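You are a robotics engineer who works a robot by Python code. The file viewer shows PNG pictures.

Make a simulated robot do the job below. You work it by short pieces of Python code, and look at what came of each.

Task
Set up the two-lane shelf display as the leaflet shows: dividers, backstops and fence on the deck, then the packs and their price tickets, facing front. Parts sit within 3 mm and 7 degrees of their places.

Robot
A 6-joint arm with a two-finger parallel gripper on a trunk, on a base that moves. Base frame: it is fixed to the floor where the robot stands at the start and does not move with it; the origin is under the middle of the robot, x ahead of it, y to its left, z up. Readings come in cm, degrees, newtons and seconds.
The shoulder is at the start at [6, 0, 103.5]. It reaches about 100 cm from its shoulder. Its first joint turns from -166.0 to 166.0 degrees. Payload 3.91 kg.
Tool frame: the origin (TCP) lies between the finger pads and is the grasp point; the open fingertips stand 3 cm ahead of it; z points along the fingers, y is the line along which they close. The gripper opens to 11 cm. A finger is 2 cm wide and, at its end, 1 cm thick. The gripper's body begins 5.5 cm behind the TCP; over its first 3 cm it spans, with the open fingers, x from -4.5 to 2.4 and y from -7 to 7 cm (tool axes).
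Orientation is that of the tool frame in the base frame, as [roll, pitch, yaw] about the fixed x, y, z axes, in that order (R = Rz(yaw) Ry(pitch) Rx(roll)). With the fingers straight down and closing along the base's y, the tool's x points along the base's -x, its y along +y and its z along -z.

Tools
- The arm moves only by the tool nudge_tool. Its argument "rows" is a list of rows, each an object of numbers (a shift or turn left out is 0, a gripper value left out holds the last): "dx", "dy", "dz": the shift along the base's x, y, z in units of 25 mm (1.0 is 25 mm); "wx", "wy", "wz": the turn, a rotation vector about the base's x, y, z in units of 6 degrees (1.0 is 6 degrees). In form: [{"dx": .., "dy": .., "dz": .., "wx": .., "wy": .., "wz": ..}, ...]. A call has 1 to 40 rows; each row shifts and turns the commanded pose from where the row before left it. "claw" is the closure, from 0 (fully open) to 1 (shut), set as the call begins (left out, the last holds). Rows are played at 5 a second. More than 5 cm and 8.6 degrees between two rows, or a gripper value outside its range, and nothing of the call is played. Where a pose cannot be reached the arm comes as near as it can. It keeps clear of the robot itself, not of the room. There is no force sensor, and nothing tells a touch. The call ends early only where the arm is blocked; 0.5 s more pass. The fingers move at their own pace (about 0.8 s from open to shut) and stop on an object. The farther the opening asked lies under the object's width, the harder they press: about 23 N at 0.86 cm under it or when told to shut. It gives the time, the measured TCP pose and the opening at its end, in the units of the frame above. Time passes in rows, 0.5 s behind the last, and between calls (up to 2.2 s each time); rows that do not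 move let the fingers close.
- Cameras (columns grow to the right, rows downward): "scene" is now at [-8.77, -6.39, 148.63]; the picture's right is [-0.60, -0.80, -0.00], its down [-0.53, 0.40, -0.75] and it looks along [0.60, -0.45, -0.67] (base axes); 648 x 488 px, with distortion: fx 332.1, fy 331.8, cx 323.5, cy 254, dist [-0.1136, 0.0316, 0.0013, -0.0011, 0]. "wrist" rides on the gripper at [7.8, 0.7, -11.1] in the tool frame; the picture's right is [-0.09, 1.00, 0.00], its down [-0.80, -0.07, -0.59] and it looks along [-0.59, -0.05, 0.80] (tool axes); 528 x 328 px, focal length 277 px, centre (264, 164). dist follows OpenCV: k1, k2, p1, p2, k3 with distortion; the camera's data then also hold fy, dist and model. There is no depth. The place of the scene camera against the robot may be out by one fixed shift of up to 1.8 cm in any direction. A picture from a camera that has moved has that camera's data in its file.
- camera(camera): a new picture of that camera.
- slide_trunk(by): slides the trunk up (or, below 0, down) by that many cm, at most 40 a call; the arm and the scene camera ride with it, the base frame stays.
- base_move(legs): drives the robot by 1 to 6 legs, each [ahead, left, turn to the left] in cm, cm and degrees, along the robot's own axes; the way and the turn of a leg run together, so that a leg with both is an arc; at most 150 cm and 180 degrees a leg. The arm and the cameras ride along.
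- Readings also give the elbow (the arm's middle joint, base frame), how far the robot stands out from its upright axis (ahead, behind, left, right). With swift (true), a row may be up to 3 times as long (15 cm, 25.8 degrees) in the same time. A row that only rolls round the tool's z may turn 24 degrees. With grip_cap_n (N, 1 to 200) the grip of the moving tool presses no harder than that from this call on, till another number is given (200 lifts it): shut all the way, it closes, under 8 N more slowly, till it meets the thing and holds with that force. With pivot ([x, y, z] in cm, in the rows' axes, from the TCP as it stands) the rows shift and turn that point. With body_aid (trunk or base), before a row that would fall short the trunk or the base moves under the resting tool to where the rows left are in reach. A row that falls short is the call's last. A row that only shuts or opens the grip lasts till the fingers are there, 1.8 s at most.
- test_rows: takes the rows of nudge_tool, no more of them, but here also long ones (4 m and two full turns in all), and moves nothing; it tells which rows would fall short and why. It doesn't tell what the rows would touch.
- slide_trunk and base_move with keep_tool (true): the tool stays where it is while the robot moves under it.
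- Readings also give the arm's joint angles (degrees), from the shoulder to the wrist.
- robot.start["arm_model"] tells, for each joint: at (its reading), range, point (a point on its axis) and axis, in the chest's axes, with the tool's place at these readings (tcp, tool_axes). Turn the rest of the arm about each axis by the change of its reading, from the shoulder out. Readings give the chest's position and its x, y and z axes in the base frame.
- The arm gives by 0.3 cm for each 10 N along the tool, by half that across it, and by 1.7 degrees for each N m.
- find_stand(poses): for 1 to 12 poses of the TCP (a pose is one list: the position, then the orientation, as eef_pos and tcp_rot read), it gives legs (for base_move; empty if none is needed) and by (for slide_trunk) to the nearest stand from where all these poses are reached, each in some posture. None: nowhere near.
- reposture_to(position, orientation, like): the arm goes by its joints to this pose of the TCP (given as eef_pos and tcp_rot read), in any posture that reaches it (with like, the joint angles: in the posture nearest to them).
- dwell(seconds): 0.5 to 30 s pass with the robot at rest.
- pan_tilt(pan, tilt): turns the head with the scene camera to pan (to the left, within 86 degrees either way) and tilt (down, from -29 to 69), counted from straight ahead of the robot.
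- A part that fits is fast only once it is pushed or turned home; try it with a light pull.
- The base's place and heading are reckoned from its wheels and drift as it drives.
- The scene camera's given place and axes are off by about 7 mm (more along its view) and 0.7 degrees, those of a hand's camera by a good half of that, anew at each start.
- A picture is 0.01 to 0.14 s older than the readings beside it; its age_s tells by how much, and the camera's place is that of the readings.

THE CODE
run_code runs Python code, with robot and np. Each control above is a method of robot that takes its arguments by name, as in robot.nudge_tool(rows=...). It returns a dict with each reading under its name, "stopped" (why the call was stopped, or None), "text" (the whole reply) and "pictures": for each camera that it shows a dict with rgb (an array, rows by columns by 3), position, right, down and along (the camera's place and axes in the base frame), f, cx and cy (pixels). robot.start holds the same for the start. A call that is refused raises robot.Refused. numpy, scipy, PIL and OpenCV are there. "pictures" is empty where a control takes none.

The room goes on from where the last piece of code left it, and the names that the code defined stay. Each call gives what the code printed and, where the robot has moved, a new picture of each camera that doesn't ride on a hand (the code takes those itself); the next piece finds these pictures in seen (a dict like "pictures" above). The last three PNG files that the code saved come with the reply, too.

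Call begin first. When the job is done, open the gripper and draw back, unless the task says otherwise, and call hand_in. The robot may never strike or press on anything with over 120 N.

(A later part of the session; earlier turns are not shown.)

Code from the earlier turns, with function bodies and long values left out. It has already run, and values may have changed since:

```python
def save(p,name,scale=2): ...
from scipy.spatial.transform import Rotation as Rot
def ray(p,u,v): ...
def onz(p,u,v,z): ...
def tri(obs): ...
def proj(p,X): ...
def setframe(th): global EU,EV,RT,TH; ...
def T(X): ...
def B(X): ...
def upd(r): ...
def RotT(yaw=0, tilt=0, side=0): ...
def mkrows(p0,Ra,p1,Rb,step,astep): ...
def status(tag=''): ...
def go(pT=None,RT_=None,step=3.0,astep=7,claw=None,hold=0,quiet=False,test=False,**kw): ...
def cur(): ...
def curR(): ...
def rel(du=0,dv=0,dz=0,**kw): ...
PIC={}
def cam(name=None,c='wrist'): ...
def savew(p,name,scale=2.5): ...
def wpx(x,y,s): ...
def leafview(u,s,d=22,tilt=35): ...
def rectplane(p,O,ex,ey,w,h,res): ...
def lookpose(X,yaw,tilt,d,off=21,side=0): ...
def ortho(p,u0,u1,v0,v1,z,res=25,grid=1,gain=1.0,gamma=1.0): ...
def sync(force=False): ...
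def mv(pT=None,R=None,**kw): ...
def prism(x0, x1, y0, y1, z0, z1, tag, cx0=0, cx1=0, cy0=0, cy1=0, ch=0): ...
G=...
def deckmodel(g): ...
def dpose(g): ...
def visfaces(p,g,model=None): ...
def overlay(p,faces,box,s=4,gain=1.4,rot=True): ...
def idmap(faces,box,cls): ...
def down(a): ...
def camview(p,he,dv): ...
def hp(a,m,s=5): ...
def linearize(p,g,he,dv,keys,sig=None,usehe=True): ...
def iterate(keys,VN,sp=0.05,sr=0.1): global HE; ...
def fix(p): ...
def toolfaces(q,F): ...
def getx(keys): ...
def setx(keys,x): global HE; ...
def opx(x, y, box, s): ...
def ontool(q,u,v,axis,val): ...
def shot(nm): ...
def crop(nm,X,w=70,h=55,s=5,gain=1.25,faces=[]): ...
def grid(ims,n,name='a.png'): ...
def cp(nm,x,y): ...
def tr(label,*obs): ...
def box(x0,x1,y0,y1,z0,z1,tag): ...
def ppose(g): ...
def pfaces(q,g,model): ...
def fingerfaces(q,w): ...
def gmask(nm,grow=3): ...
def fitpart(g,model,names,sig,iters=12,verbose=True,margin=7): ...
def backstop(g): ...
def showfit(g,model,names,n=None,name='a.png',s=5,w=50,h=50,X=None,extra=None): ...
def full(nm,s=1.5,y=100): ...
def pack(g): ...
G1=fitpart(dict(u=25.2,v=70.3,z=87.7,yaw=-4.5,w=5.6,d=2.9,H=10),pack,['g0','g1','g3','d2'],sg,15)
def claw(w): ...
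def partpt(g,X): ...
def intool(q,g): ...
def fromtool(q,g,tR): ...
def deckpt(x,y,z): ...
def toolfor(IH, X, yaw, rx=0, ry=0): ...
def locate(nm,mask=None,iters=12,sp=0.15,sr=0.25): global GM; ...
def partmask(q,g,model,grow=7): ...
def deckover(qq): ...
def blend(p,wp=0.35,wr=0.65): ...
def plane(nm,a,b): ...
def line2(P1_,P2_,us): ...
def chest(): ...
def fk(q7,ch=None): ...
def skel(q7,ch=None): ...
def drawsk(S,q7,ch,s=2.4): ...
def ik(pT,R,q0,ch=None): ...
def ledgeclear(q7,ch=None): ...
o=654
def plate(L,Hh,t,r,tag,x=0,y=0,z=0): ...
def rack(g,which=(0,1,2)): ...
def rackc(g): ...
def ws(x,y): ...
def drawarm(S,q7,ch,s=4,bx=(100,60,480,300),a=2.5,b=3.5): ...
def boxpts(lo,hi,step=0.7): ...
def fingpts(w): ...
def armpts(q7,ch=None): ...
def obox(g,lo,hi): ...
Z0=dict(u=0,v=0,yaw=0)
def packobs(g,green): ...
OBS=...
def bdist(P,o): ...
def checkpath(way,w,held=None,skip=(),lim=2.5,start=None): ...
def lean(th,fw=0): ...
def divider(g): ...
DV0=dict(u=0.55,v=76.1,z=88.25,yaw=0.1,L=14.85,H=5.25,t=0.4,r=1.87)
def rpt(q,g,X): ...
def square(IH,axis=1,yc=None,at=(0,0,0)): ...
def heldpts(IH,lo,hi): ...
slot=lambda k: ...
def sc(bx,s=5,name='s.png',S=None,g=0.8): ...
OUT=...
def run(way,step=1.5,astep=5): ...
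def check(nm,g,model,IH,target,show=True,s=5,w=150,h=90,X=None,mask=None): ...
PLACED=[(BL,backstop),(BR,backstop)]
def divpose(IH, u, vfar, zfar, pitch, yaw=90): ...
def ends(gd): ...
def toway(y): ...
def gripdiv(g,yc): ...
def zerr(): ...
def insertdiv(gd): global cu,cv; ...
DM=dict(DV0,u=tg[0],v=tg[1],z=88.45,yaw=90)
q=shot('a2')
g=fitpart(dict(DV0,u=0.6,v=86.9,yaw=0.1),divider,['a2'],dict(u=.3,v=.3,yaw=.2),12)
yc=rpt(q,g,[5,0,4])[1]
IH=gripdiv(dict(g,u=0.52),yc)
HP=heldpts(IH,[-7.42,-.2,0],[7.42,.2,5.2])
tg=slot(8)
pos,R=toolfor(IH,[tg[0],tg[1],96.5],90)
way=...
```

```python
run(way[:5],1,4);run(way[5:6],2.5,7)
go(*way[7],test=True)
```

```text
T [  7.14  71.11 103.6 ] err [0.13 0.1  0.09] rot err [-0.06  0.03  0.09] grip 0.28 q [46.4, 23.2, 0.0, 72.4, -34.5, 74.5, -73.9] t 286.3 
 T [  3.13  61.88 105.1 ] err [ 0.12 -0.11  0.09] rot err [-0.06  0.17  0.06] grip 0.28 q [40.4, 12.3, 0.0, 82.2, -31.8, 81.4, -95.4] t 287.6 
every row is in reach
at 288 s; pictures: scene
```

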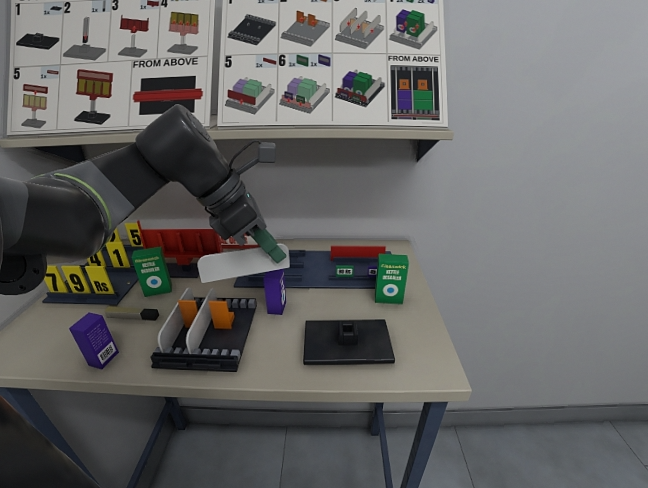

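```python
run(way[6:8],2.5,6)
cu=0.08;cz=-0.1
mv(*divpose(IH,tg[0]+cu,tg[1]+7.2,91.2,2.3),step=1,hold=1)
mv(*divpose(IH,tg[0]+cu,tg[1]+7.2,90.3,2.3),step=0.5,hold=2)
e,gd=check('a6',DV0,divider,IH,tg,X=[tg[0],tg[1]+4,91]);print(ends(gd));sc((120,260,280,390),7);
```

```text
T [ -3.61  63.5  101.75] err [-0.08 -0.2   0.13] rot err [-0.06  0.16 -0.12] grip 0.28 q [42.8, 5.3, 0.0, 90.2, -5.6, 53.0, -169.2] t 291.3 
 T [-3.41 63.55 96.47] err [ 0.03 -0.15  0.04] rot err [ 0.04  0.17 -0.04] grip 0.28 q [43.2, 8.1, 0.0, 95.4, -5.4, 47.2, -169.0] t 292.8 
 T [-3.47 63.64 95.62] err [-0.02 -0.06  0.09] rot err [-0.06  0.17 -0.04] grip 0.28 q [43.2, 8.6, 0.0, 96.5, -5.6, 45.6, -168.8] t 293.7 
 locate a6 res 0.41 [-0.01 -0.07  0.09] [ 0.03 -0.08  0.1 ] sd [0.03 0.03 0.06 0.22 0.21 0.09]
 part-target [ 0.06 -0.32] z 90.72 rx,ry,yaw [ 0.04  2.31 90.08]
(array([ 0.05,  7.1 , 90.42]), array([ 0.07, -7.74, 91.02]))
at 294 s; pictures: scene, a.png, s.png
```

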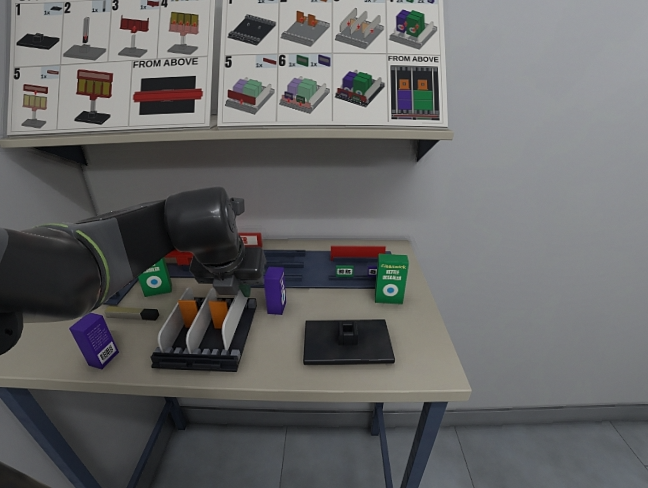

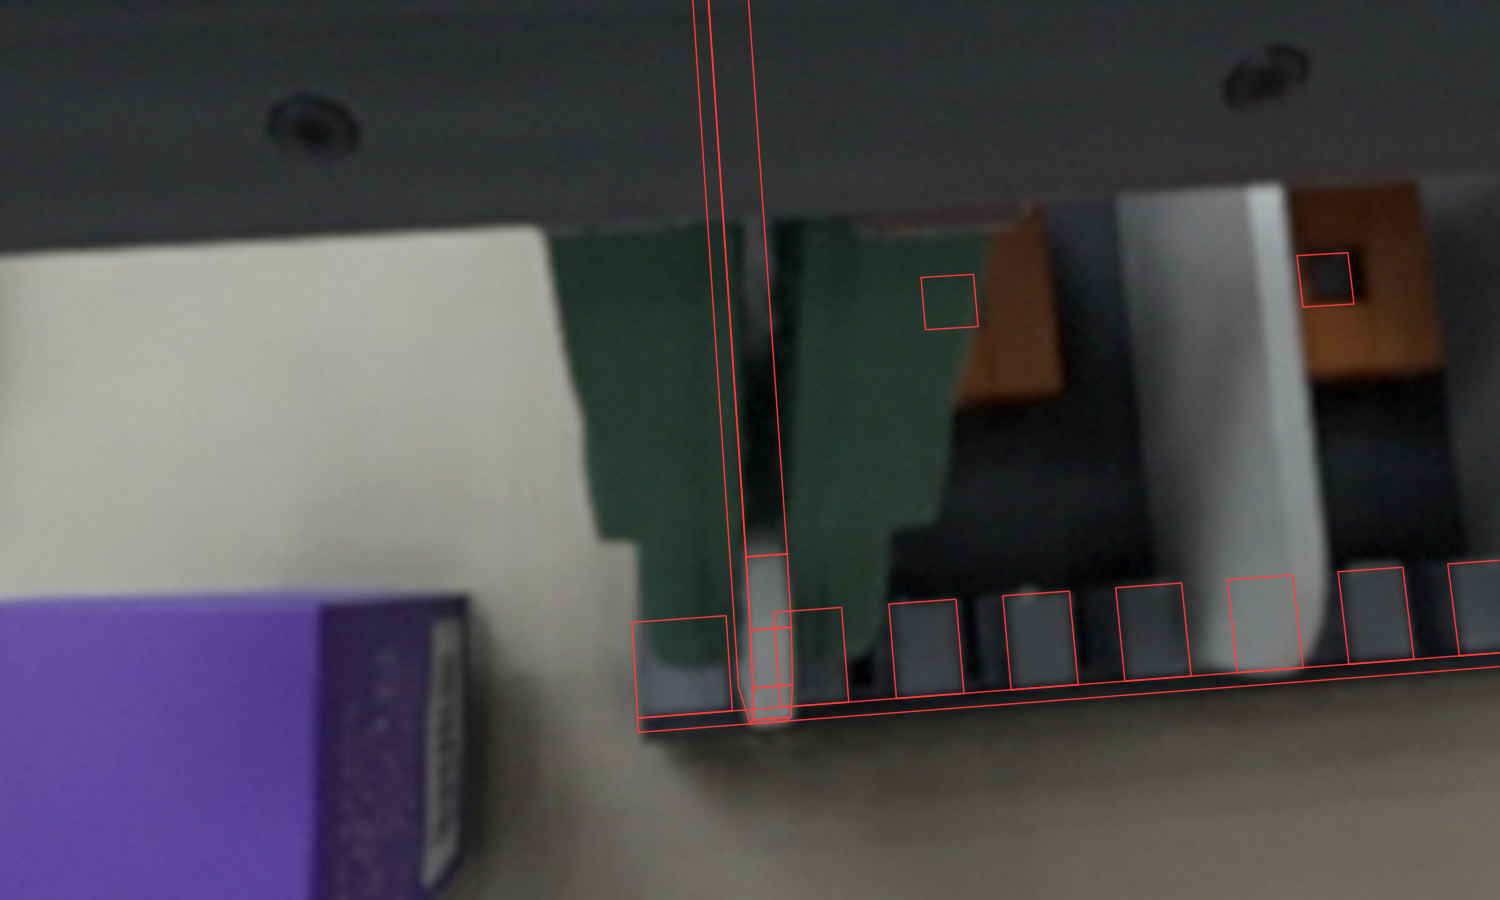

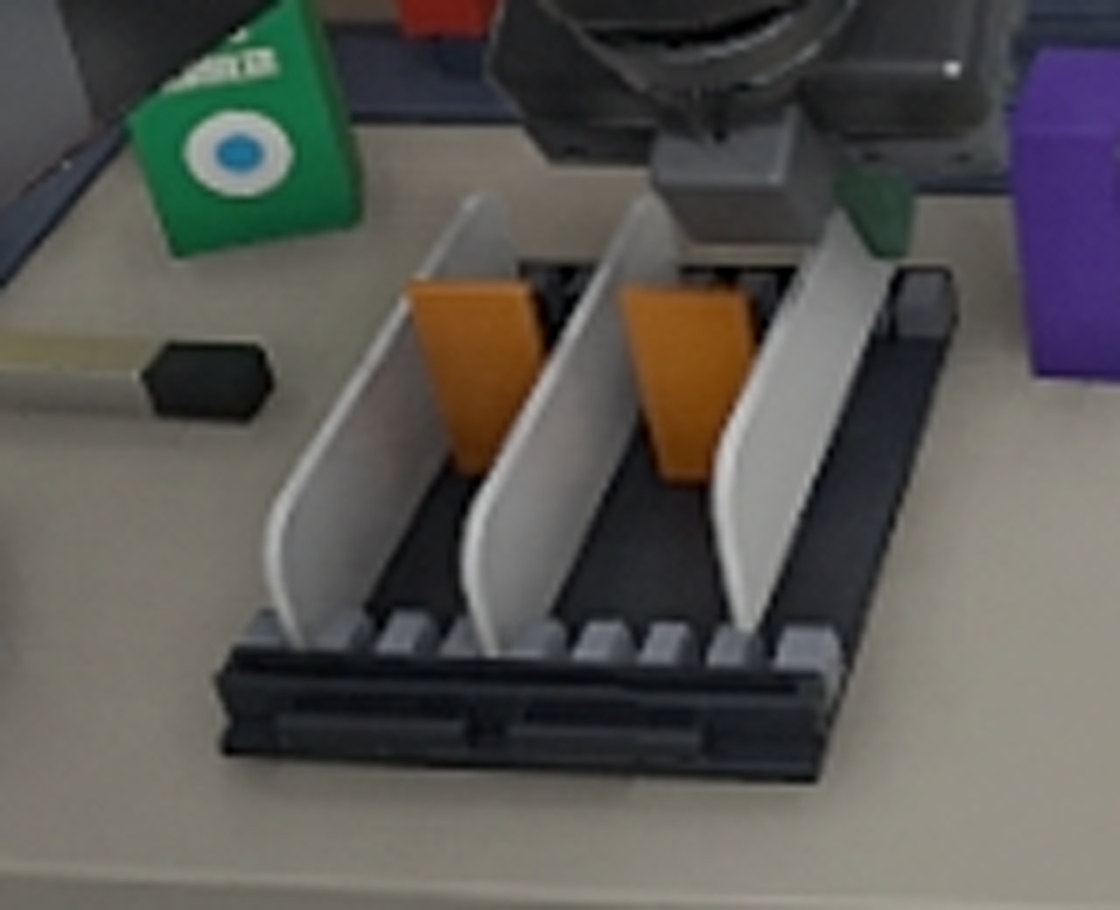

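```python
insertdiv(gd);sc((120,260,280,390),7);
```

```text
T [-3.55 63.73 94.81] err [-0.08 -0.02  0.08] rot err [ 0.14  0.17 -0.04] grip 0.28 q [43.1, 9.1, 0.0, 97.3, -5.7, 44.3, -168.6] t 295.2 
 locate a7 res 0.44 [ 0.   -0.08  0.11] [ 0.05 -0.09  0.12] sd [0.02 0.02 0.06 0.21 0.21 0.08]
 part-target [ 0.03 -0.25] z 89.94 rx,ry,yaw [ 0.02  2.26 90.1 ]
(array([ 0.02,  7.17, 89.65]), array([ 0.04, -7.67, 90.23]))
 T [-3.37 63.86 94.66] err [ 0.11 -0.12 -0.07] rot err [ 0.14  0.17 -0.04] grip 0.28 q [43.3, 9.5, 0.0, 97.0, -5.6, 44.2, -168.7] t 296.2 
 locate a7 res 0.46 [-0.04 -0.01  0.09] [-0.03  0.01  0.05] sd [0.02 0.02 0.07 0.21 0.2  0.08]
 part-target [ 0.04 -0.  ] z 89.87 rx,ry,yaw [ 0.12  2.34 90.03]
(array([ 0.03,  7.42, 89.56]), array([ 0.04, -7.42, 90.17]))
 T [-3.4  63.68 94.33] err [ 0.08 -0.09  0.  ] rot err [ 0.04 -0.17  0.06] grip 0.28 q [42.8, 8.8, 0.0, 99.3, -7.2, 40.8, -167.3] t 297.7 
 locate a7 res 0.39 [-0.06 -0.09  0.13] [-0.   -0.07  0.12] sd [0.02 0.02 0.06 0.21 0.21 0.08]
 part-target [ 0.04 -0.09] z 89.36 rx,ry,yaw [-0.18  0.28 90.15]
(array([ 0.02,  7.33, 89.33]), array([ 0.06, -7.52, 89.4 ]))
 T [-3.58 63.63 93.96] err [-0.1  -0.11  0.15] rot err [-0.26 -0.26 -0.2 ] grip 0.28 q [43.0, 9.1, 0.0, 99.8, -7.1, 40.1, -167.4] t 298.8 
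 locate a7 res 0.42 [ 0.06 -0.1   0.12] [ 0.07 -0.16  0.09] sd [0.02 0.02 0.05 0.21 0.21 0.07]
 part-target [ 0.09 -0.13] z 88.88 rx,ry,yaw [-0.33  0.1  89.97]
(array([ 0.1 ,  7.3 , 88.87]), array([ 0.09, -7.55, 88.9 ]))
 T [-3.38 63.66 93.63] err [ 0.1  -0.07  0.07] rot err [-0.26 -0.08 -0.09] grip 0.28 q [43.0, 9.2, 0.0, 100.0, -7.1, 39.6, -167.4] t 299.5 
 T [-3.35 63.65 93.61] err [ 0.13 -0.09  0.25] rot err [-0.06 -0.17 -0.14] grip 0.28 q [43.0, 9.3, 0.0, 100.3, -7.1, 39.2, -167.4] t 300.2 
 T [-3.34 63.65 93.6 ] err [ 0.14 -0.08  0.44] rot err [-0.16  0.   -0.04] grip 0.28 q [43.1, 9.3, 0.0, 100.2, -7.0, 39.2, -167.5] t 301.0 
 locate a11 res 0.41 [-0.02 -0.1   0.16] [ 0.06 -0.21  0.08] sd [0.02 0.02 0.05 0.2  0.21 0.07]
 part-target [ 0.1  -0.11] z 88.55 rx,ry,yaw [-0.21  0.04 90.06]
(array([ 0.1 ,  7.32, 88.55]), array([ 0.11, -7.53, 88.56]))
at 301 s; pictures: scene, a.png, s.png
```

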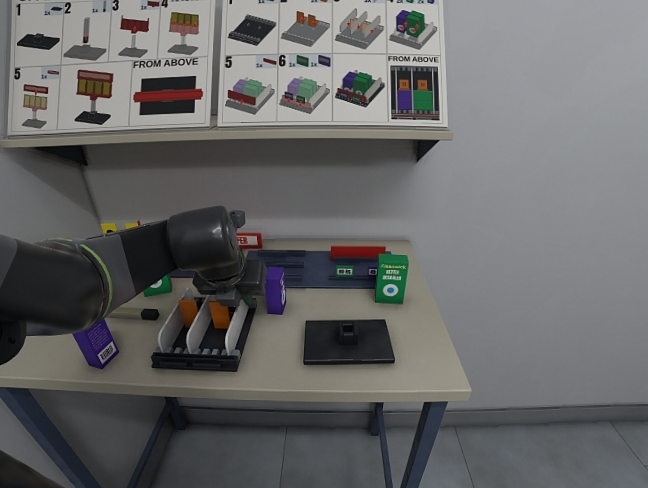

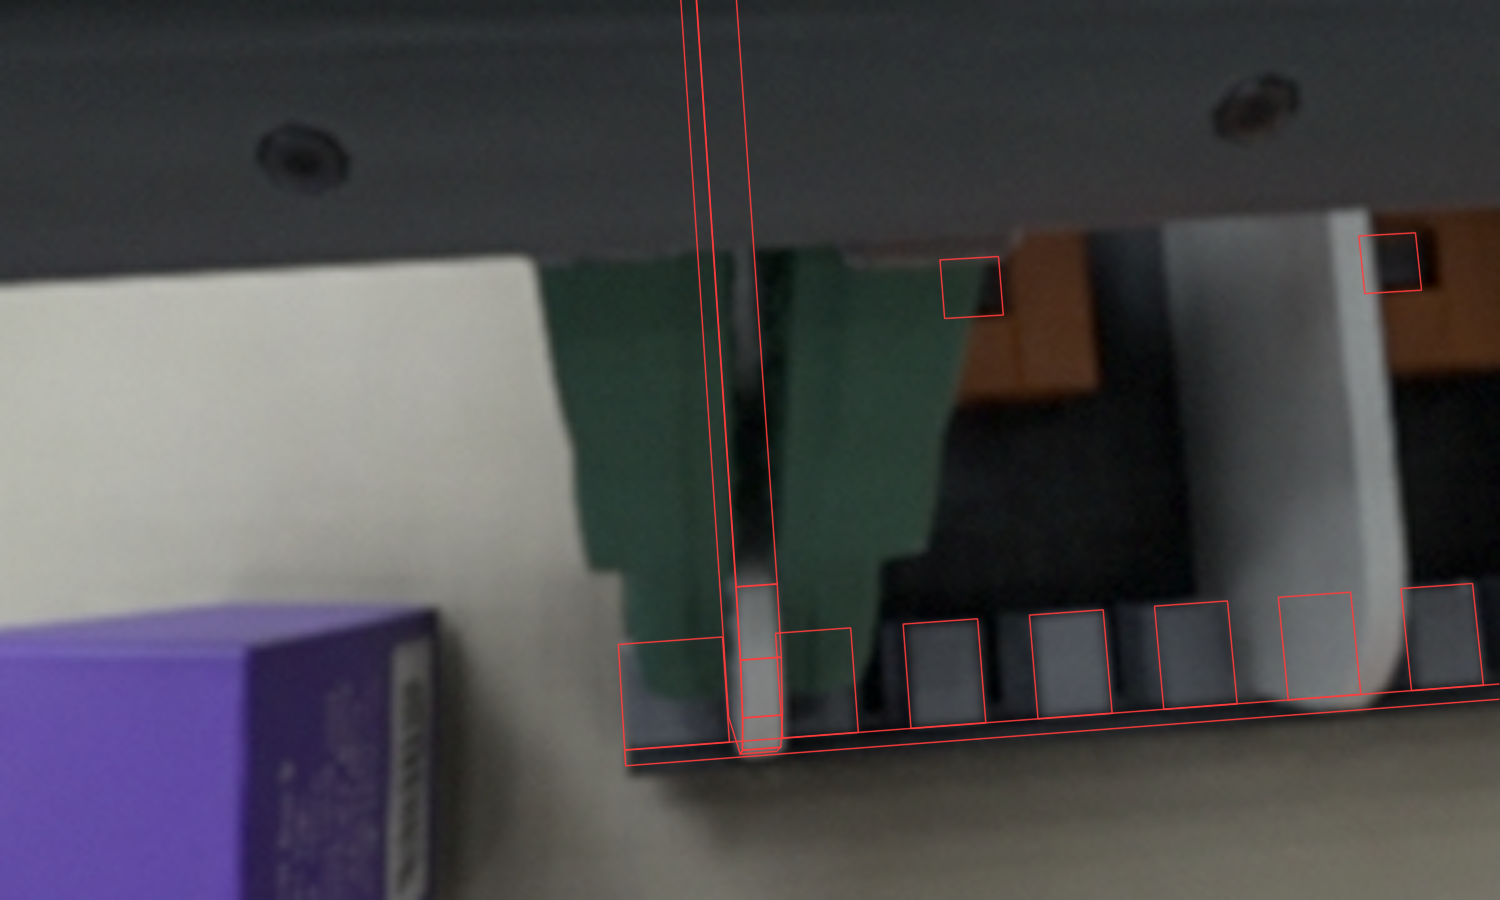

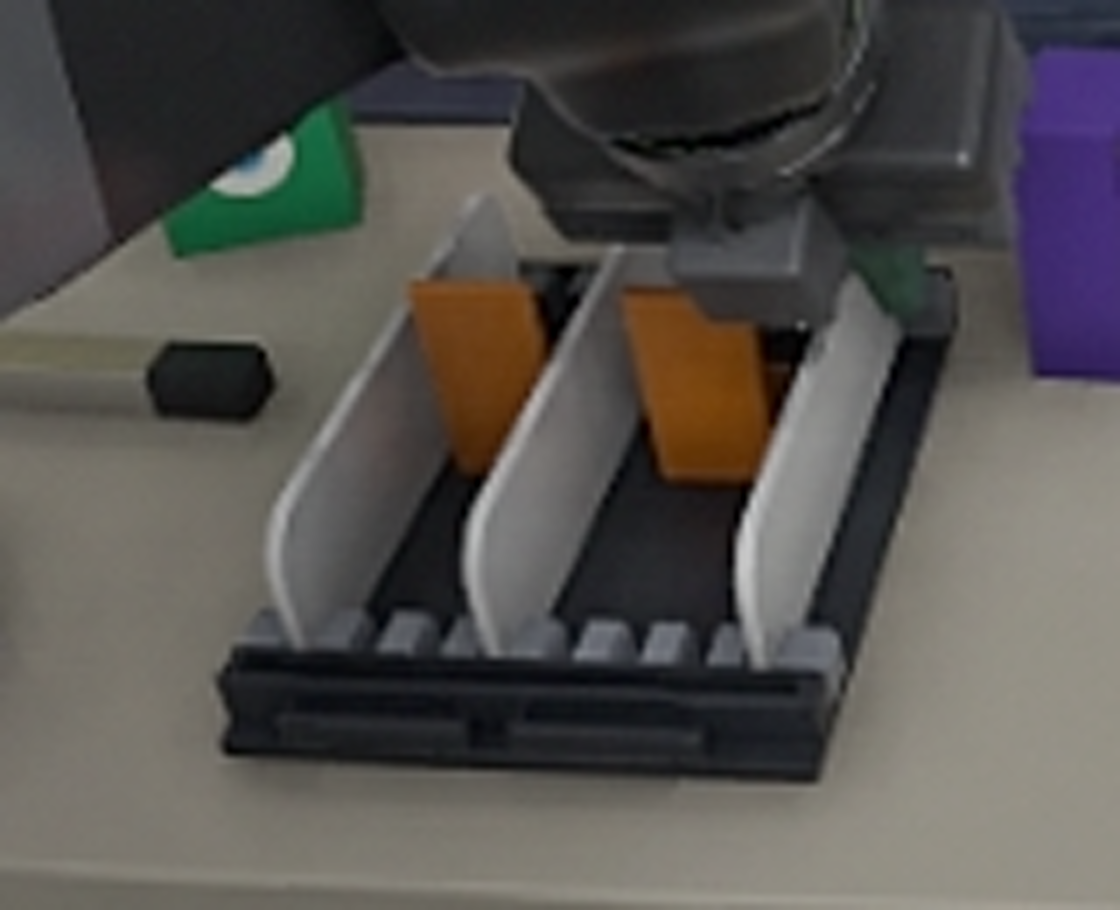

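```python
rel(dz=0.3);go(claw=claw(1.1),hold=4);mv(cur()+[0,0.3,7],step=1.0,hold=1)
DR=dict(DV0,u=tg[0],v=tg[1],z=88.45,yaw=90);PLACED.append((DR,divider));OBS['DR']=obox(Z0,[tg[0]-.2,51.9,80],[tg[0]+.2,66.8,93.8])
way=[([-6,58,105],RotT(120,-20)),([-9,55,104],RotT(30,-10)),([-8.3,55,98.5],RotT(0,-12))]
checkpath(way,11)
run(way[:1],2.5,7);go(claw=0,quiet=True);run(way[1:],2.5,7);rel(hold=2,quiet=True);shot('f0')
def loc(nm):
    q=fix(PIC[nm]);m=np.ones((328,528),bool)
    for gg,mm in PLACED:m&=partmask(q,gg,mm,5)
    qq=locate(nm,m);PIC[nm]['cp']=qq['t_'];PIC[nm]['cR']=qq['R_'];return qq
qq=loc('f0')
u0,v0=G['u'],G['v']
grid([ortho(qq,u0-8,u0+8,v0-10,v0-5.5,z,res=95,grid=1,gain=2.2,gamma=0.8) for z in(90.0,89.3)],1)
```

```text
T [-3.38 63.67 93.61] err [ 0.1  -0.06  0.15] rot err [-0.16 -0.25 -0.3 ] grip 0.28 q [42.9, 9.3, 0.0, 100.3, -7.4, 39.2, -167.1] t 301.4 
 T [-3.36 63.63 93.58] err [ 0.12 -0.11  0.12] rot err [-0.16 -0.17 -0.24] grip 1.13 q [42.9, 9.2, 0.0, 100.4, -7.2, 39.2, -167.2] t 303.0 
 T [ -3.49  63.91 100.49] err [-0.01 -0.12  0.03] rot err [-0.16 -0.17 -0.24] grip 1.13 q [43.0, 6.3, 0.0, 91.3, -5.8, 51.1, -169.2] t 305.8 
[ -6.  58. 105.] q [ 31.   8.   0.  82. -20.  87. -99.] min|q5| 53 max|q6| 162 {'fing-P1': 1.7}
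[ -9.  55. 104.] q [ 34.  12.   0.  75.  -2. 103. -13.] min|q5| 88 max|q6| 94 {}
[-8.3 55.  98.5] q [38. 14.  0. 80.  3. 97. 14.] min|q5| 97 max|q6| 14 {'fing-DL': 1.6, 'fing-DR': 1.6}
 T [ -5.94  57.92 105.02] err [ 0.05 -0.08  0.02] rot err [-0.07 -0.04  0.03] grip 1.13 q [30.8, 7.7, 0.0, 82.3, -19.8, 86.9, -98.9] t 307.9 
 T [-8.31 55.07 98.5 ] err [-0.01  0.07  0.  ] rot err [ 0.    0.09 -0.05] grip 10.98 q [37.8, 14.1, 0.0, 80.3, 2.9, 97.1, 13.8] t 313.6 
 locate f0 res 0.46 [0.09 0.01 0.05] [ 0.62 -0.02  0.04] sd [0.02 0.02 0.03 0.15 0.15 0.04]
at 314 s; pictures: scene, a.png
```

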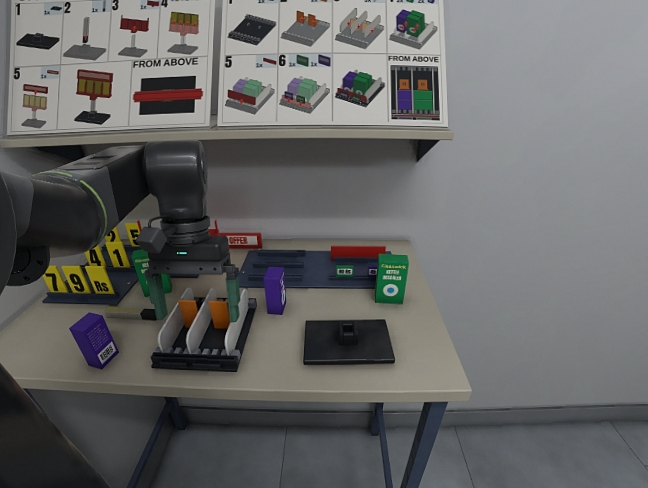

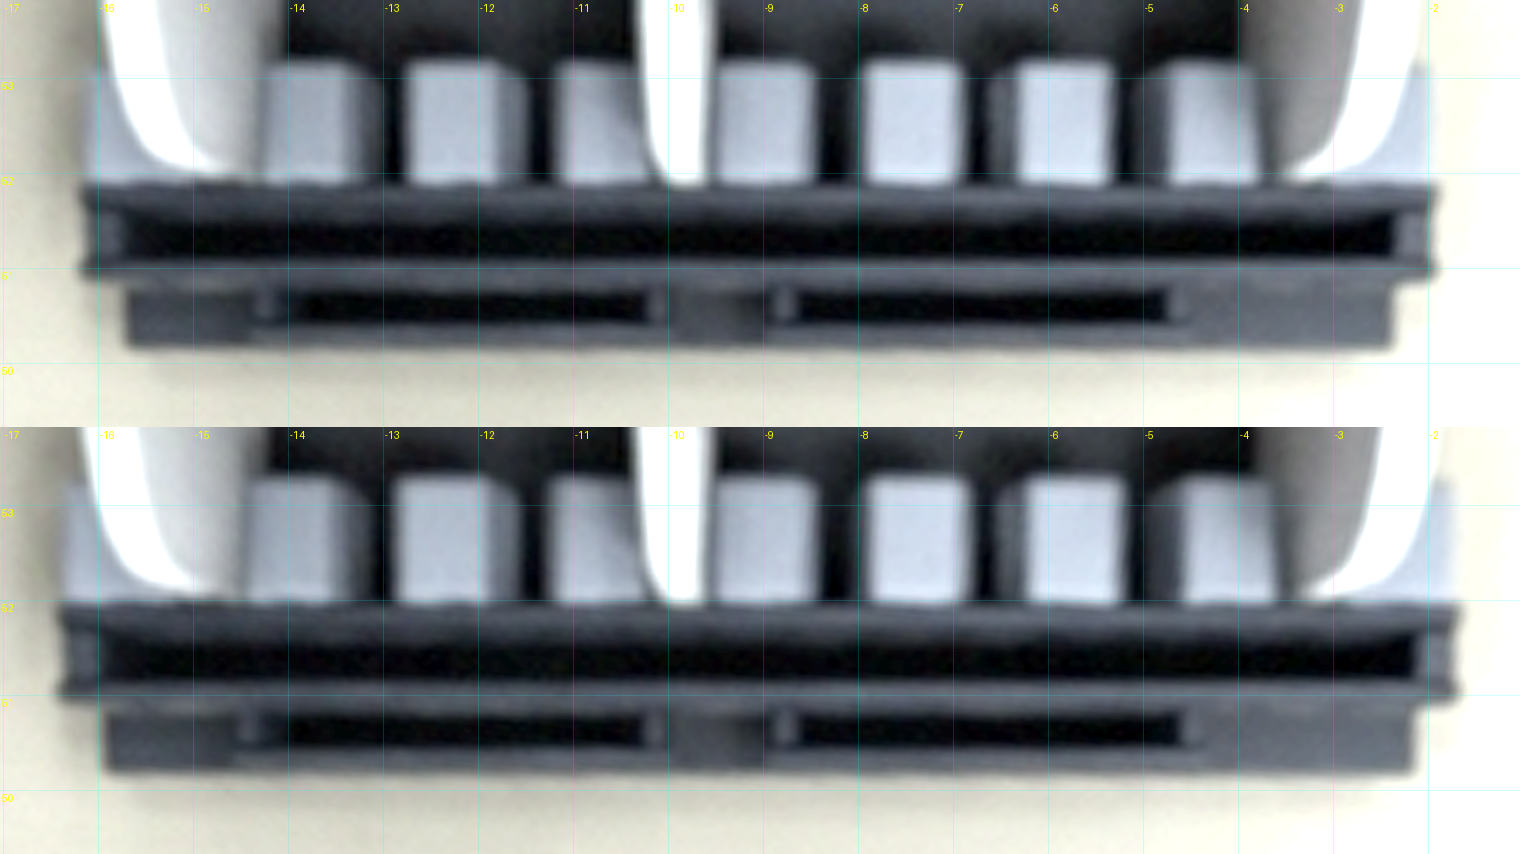

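```python
def slab(g): return [box(-g['L']/2,g['L']/2,-g['t']/2,g['t']/2,0,g['H'],'F')]
def slabrail(g):
    out=slab(g)
    for s in(-1,1):
        a,b=sorted([s*(g['t']/2+.03),s*(g['t']/2+.03+g['rt'])]);out.append(box(g['xr']-g['rl'],g['xr']+g['rl'],a,b,0,g['rh'],'R'))
    return out
for n in['g0','g1','g2','g3','d2']:PIC[n]['mask']=partmask(fix(PIC[n]),G1,pack,9)
FE=fitpart(dict(u=19.6,v=84.85,z=88.25,yaw=0,L=13.2,H=4.1,t=0.3,rt=0.4,xr=0,rl=6,rh=1.25),slabrail,['g1','g2','g3','d2','v2','r1','v1'],dict(u=.3,v=.5,z=.2,yaw=1,L=.3,H=.3,rl=.3,rh=.3),14)
showfit(FE,slabrail,['g1','g2','v2','r1'],n=2,s=5,w=75,h=40)
def tofence(u,y): return [([8,68,101],lean(41)),([8,72,97.6],lean(41)),([10,79,96.8],lean(41)),([u,80.5,96.6],lean(39)),([u+0.5,y,96.3],lean(38)),([u,y,93.4],lean(32))]
way=[([-3,60,105],RotT(60,-20))]+tofence(FE['u']+1.85,FE['v'])
checkpath(way,2.4)
```

```text
res [6.3 5.  3.8 3.8 5.9 7.  3.2] u=19.46(0.02) v=84.26(0.03) z=88.74(0.04) yaw=0.20(0.09) L=12.84(0.03) H=4.21(0.03) rl=6.13(0.02) rh=1.09(0.03) last 0.4
[ -3.  60. 105.] q [ 38.  19.   0.  68. -15. 106. -49.] min|q5| 99 max|q6| 49 {'fing-DM': 2.1}
[  8.  68. 101.] q [ 45.  27.   0.  75. -41.  85. -78.] min|q5| 85 max|q6| 78 {}
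[ 8.  72.  97.6] q [ 46.  33.   0.  71. -41.  83. -76.] min|q5| 83 max|q6| 77 {'arm-ledge': 1.9, 'arm-P1': 2.5}
[10.  79.  96.8] q [ 48.  43.   0.  56. -41.  85. -82.] min|q5| 83 max|q6| 82 {'arm-ledge': 1.5, 'arm-P1': 2.1}
[21.31 80.5  96.6 ] q [ 59.  47.   0.  48. -39.  81. -93.] min|q5| 81 max|q6| 93 {'arm-ledge': 1.7, 'fing-tickG': 1.9, 'fing-tickP': 2.0, 'fing-fence': 2.2}
[21.81 84.26 96.3 ] q [ 59.  54.   0.  35. -38.  86. -96.] min|q5| 83 max|q6| 96 {'arm-ledge': 1.7, 'fing-fence': 0.9}
[21.31 84.26 93.4 ] q [ 60.  55.   0.  36. -32.  85. -97.] min|q5| 85 max|q6| 97 {'fing-fence': 0.3, 'fing-table': 2.0}
at 314 s; pictures: a.png
```

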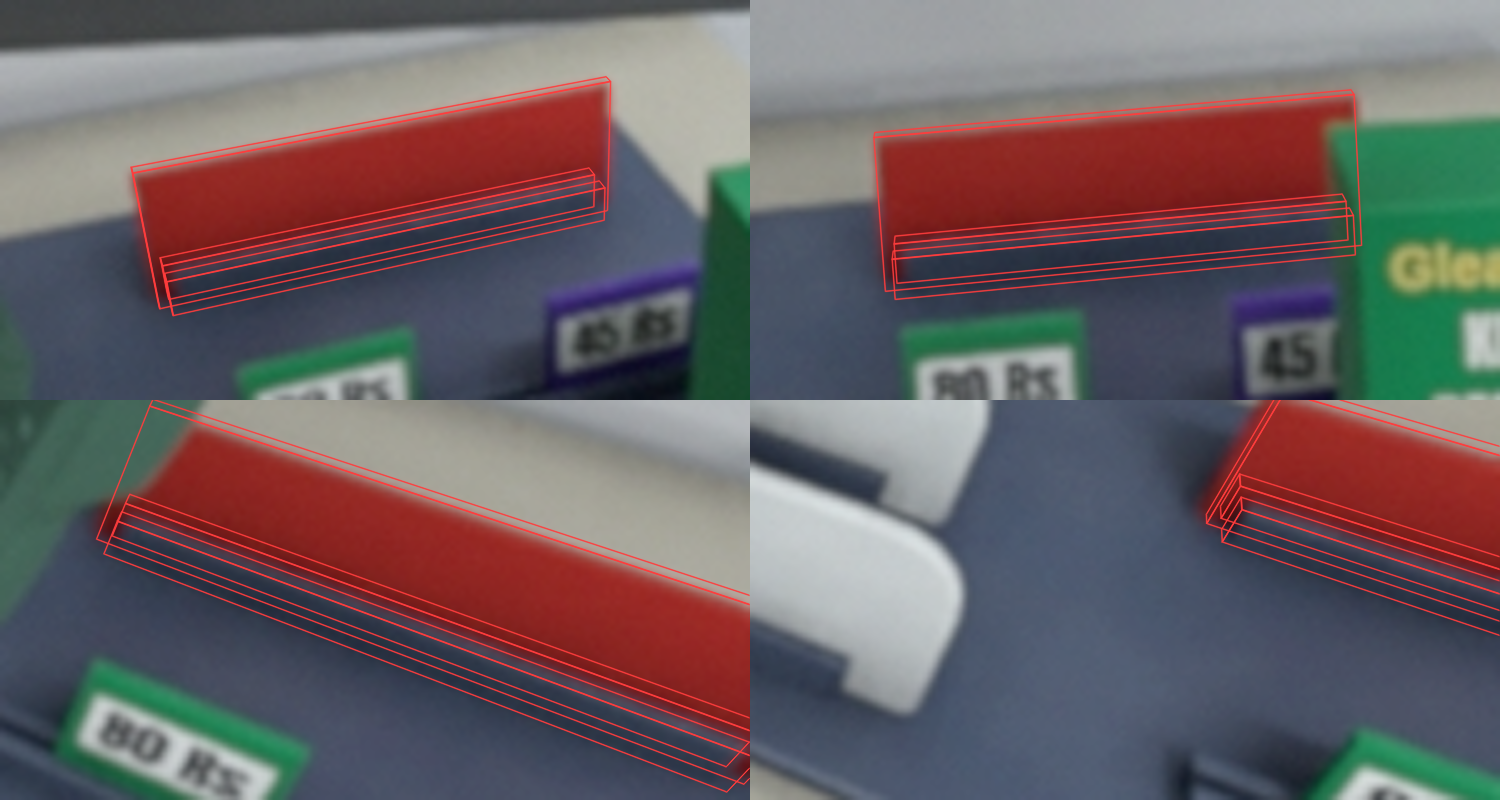

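```python
go(claw=claw(2.4),hold=3,quiet=True);mv(cur()+[0,0,4],quiet=True)
run(way[:2],2.5,7);run(way[2:4],1,4);rel(hold=1,quiet=True);shot('f1')
run([([16,80,96.7],lean(40))],1.2,4);rel(hold=1,quiet=True);shot('f2')
run(way[4:5],1.2,4);rel(hold=1,quiet=True);shot('f3')
grid([full(n,2.6,120) for n in['f1','f2','f3']],1)
```

```text
T [  8.05  67.98 101.15] err [ 0.04 -0.02  0.14] rot err [-0.27 -0.37  0.18] grip 2.39 q [45.1, 26.6, 0.0, 75.0, -41.1, 85.5, -78.0] t 321.3 
 T [10.   78.91 96.76] err [-0.   -0.09 -0.04] rot err [-0.14 -0.28  0.12] grip 2.39 q [48.0, 42.6, 0.0, 56.8, -41.3, 85.1, -81.4] t 324.9 
 T [16.01 79.97 96.63] err [ 0.01 -0.03 -0.06] rot err [-0.07 -0.    0.18] grip 2.39 q [53.8, 44.7, 0.0, 52.7, -40.5, 82.6, -87.1] t 327.1 
 T [21.28 80.55 96.65] err [-0.02  0.05  0.05] rot err [ 0.28 -0.09  0.1 ] grip 2.39 q [58.8, 46.7, 0.0, 48.7, -39.3, 80.8, -92.2] t 329.0
at 329 s; pictures: scene, a.png
```

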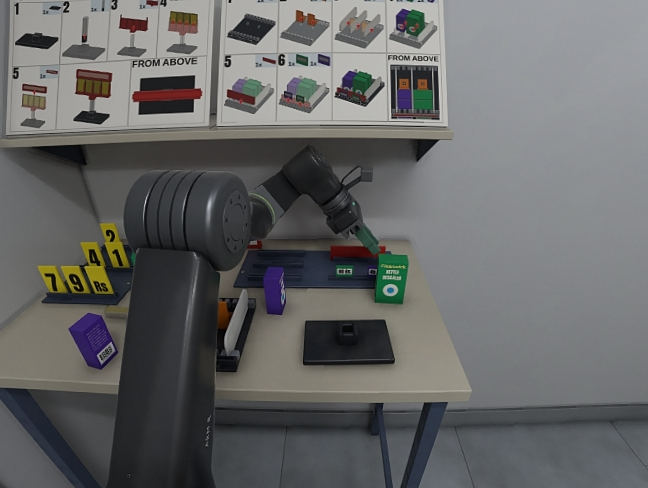

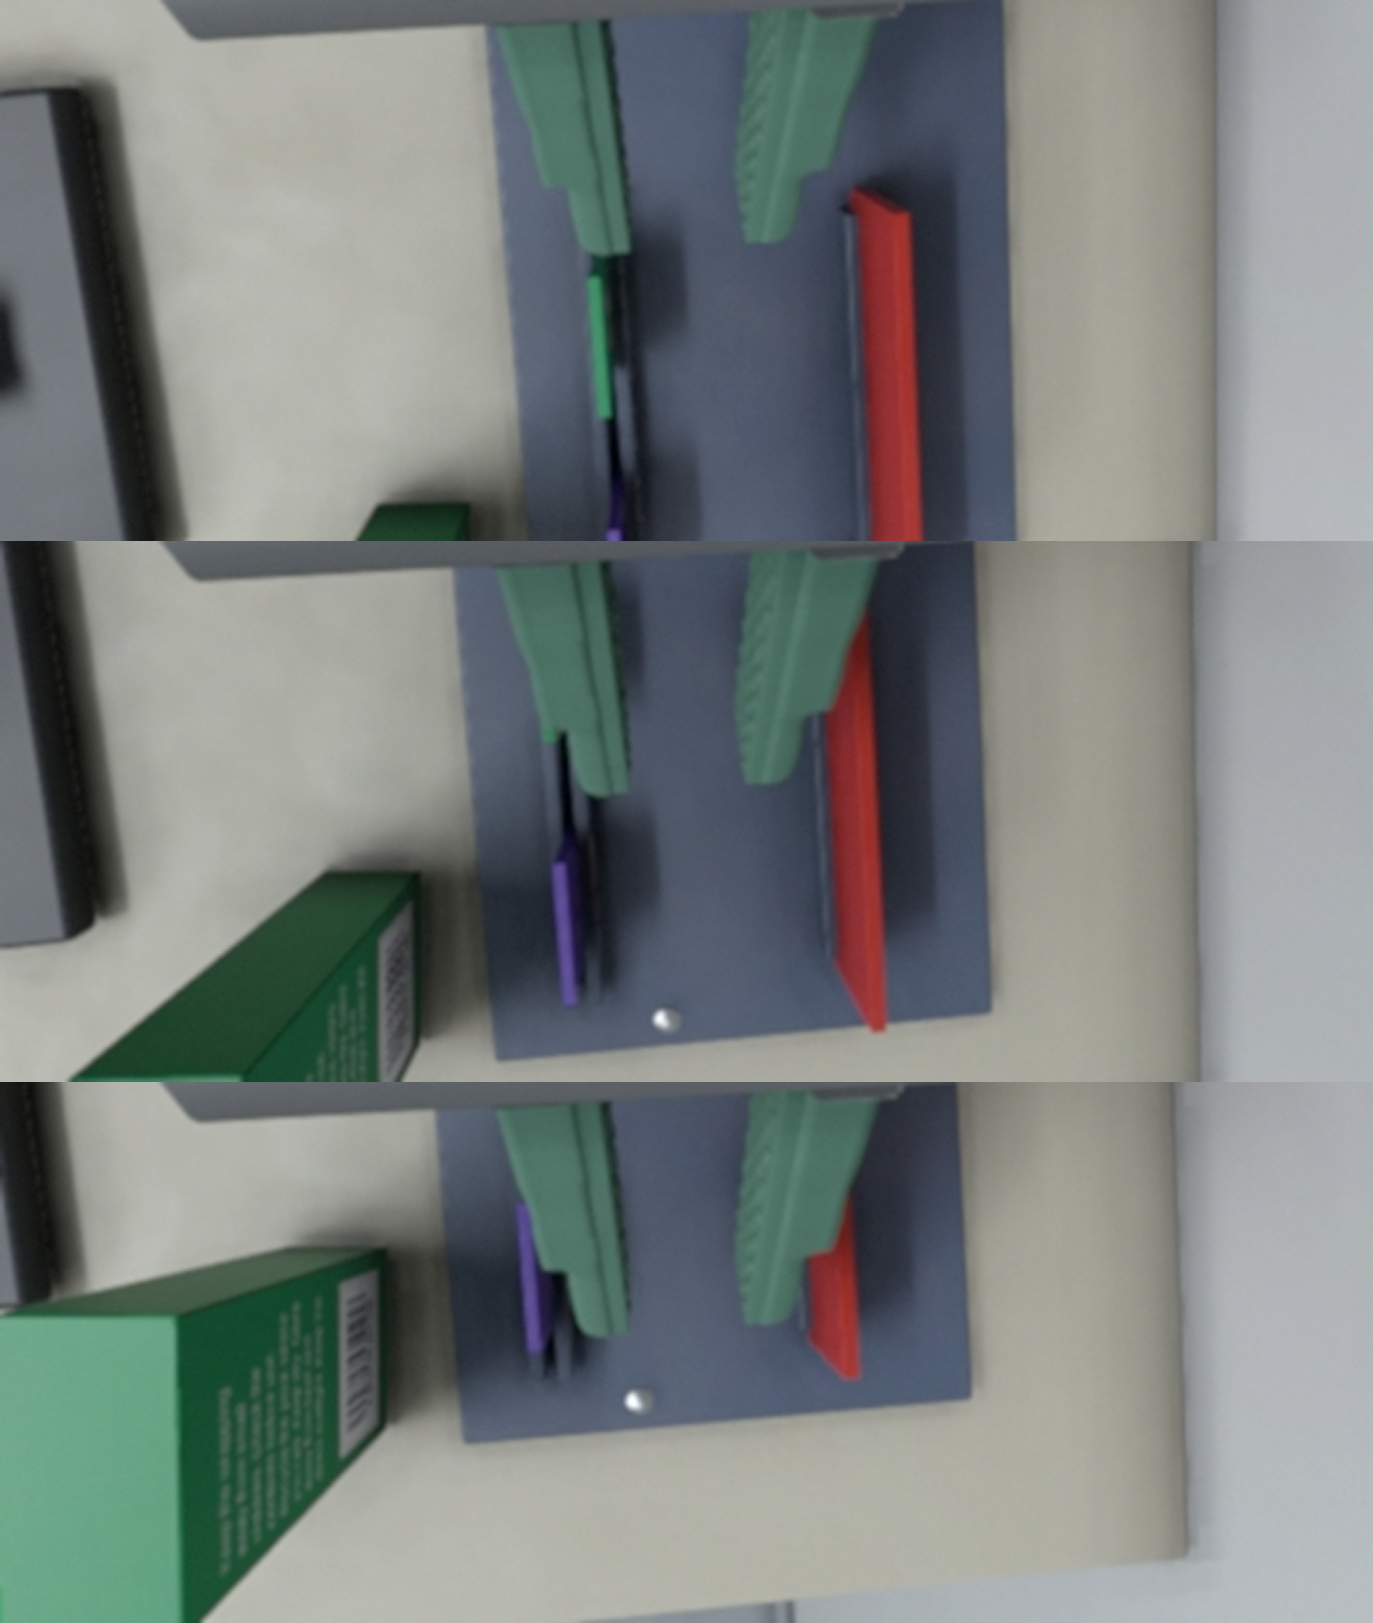

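```python
def onecol(b,tag): return (b[0],[(tag,P) for t,P in b[1]])
def slab(g): return [onecol(box(-g['L']/2,g['L']/2,-g['t']/2,g['t']/2,0,g['H'],'F'),'F')]
def slabrail(g):
    out=slab(g)
    for s in(-1,1):
        a,b=sorted([s*(g['t']/2+.03),s*(g['t']/2+.03+g['rt'])]);out.append(onecol(box(g['xr']-g['rl'],g['xr']+g['rl'],a,b,0,g['rh'],'R'),'R'))
    return out
FE=fitpart(dict(u=19.6,v=84.7,z=88.25,yaw=0,L=13.2,H=4.1,t=0.35,rt=0.4,xr=0,rl=6,rh=1.25),slabrail,['g1','g2','g3','v2','r1','f1','f2','f3'],dict(u=.3,v=.5,z=.05,yaw=1,L=.3,H=.3,rh=.3,t=.05),14)
showfit(FE,slabrail,['g1','g2','f1','f2'],n=2,s=4,w=95,h=70)
for n in['g0','g1','g2','g3','v2','r0','r1']:PIC[n]['box']=((0,0,528,218),3)
a=tr('tG TL',('g0',495,85),('g1',629,903-o),('g3',930,831-o),('v2',1192,305),('f1',596,277),('r0',1477,324))
b=tr('tG TR',('g0',592,80),('g1',733,882-o),('g3',1033,825-o),('v2',1320,359),('f1',605,418),('f2',551,741-541),('r0',1579,322))
c=tr('tP TL',('g1',812,862-o),('g2',887,579),('v2',1445,412),('f2',560,862-541),('f3',522,1206-1082))
d=tr('tP TR',('v0',1329,193),('f2',570,1004-541),('f3',535,1352-1082))
```

```text
res [5.3 5.2 4.9 5.  6.3 5.4 4.9 4.5] u=19.53(0.01) v=84.58(0.01) z=88.45(0.03) yaw=0.43(0.07) L=13.01(0.02) H=3.97(0.03) rh=1.23(0.03) t=0.45(0.01) last 0.0
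tG TL [15.07 81.38 89.75] [2.55 1.17 1.43 1.88 7.11 2.37]
tG TR [19.85 84.29 87.8 ] [3.64 1.49 2.16 2.38 5.48 4.39 4.28]
tP TL [21.36 80.15 91.12] [1.56 0.96 1.86 6.96 3.6 ]
tP TR [23.6  79.85 93.85] [4.14 6.5  2.92]
at 329 s; pictures: a.png
```

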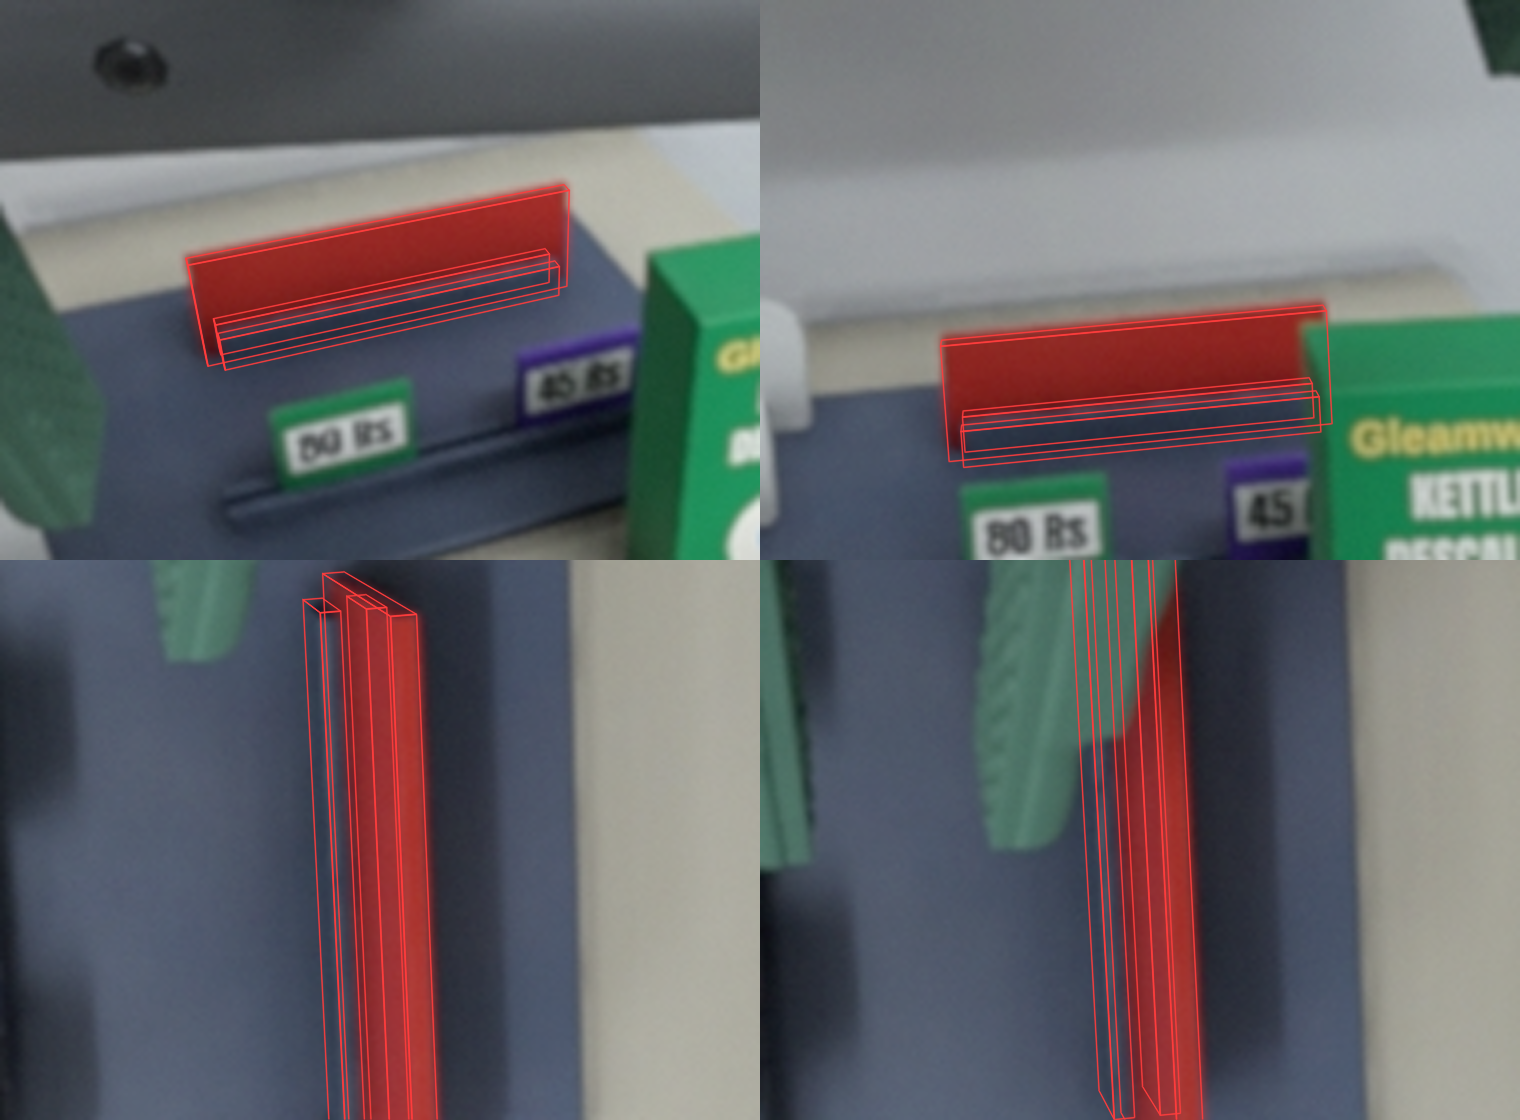

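```python
for n in['f1','f2','f3']:PIC[n]['box']=((0,0,528,208),2.6)
PIC['v0']['box']=((0,0,528,218),3)
a=tr('tG TL',('g0',495,85),('g1',629,903-o),('g3',930,831-o),('v2',1192,305),('f1',596,277),('r0',1477,324))
b=tr('tG TR',('g0',592,80),('g1',733,882-o),('g3',1033,825-o),('v2',1320,359),('f1',605,418),('f2',551,741-541),('r0',1579,322))
c=tr('tP TL',('g1',812,862-o),('g2',887,579),('v2',1445,412),('f2',560,862-541),('f3',522,1206-1082))
d=tr('tP TR',('v0',1329,193),('f2',570,1004-541),('f3',535,1352-1082))
Rz=lambda a:Rot.from_euler('z',a,degrees=True).as_matrix()
run([([21.9,84.6,96.3],lean(38))],0.8,3);run([([21.4,84.6,93.4],Rz(0.3)@lean(32))],0.7,2);rel(hold=1,quiet=True);q=shot('f4')
FE0=dict(u=19.53,v=84.58,z=88.2,yaw=0.3,L=13.1,H=4.2,t=0.4)
g=fitpart(FE0,slab,['f4'],dict(u=.3,v=.3,yaw=.2),12)
yc=rpt(q,g,[3,0,3])[1];print('y in tool',yc)
showfit(g,slab,['f4'],n=1,s=5,w=110,h=85,X=[25,84.6,91])
```

```text
tG TL [14.19 76.79 91.89] [0.15 0.15 0.1  0.07 0.17 0.15]
tG TR [18.04 76.72 91.9 ] [0.22 0.07 0.05 0.12 0.12 0.06 0.15]
tP TL [21.19 76.68 92.06] [0.1  0.11 0.11 0.04 0.09]
tP TR [25.07 76.66 91.63] [0.07 0.07 0.01]
 T [21.94 84.59 96.28] err [ 0.04 -0.01 -0.02] rot err [0.07 0.   0.11] grip 2.39 q [59.0, 54.0, 0.0, 35.2, -37.8, 85.8, -96.4] t 331.1 
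 T [21.43 84.64 93.34] err [ 0.03  0.04 -0.06] rot err [ 0.23 -0.18  0.11] grip 2.39 q [59.7, 54.4, 0.0, 36.4, -31.9, 84.5, -96.8] t 332.4 
res [8.1] u=19.57(0.03) v=84.59(0.01) yaw=0.33(0.16) last 0.1
y in tool 0.02154763941616902
at 333 s; pictures: scene, a.png
```

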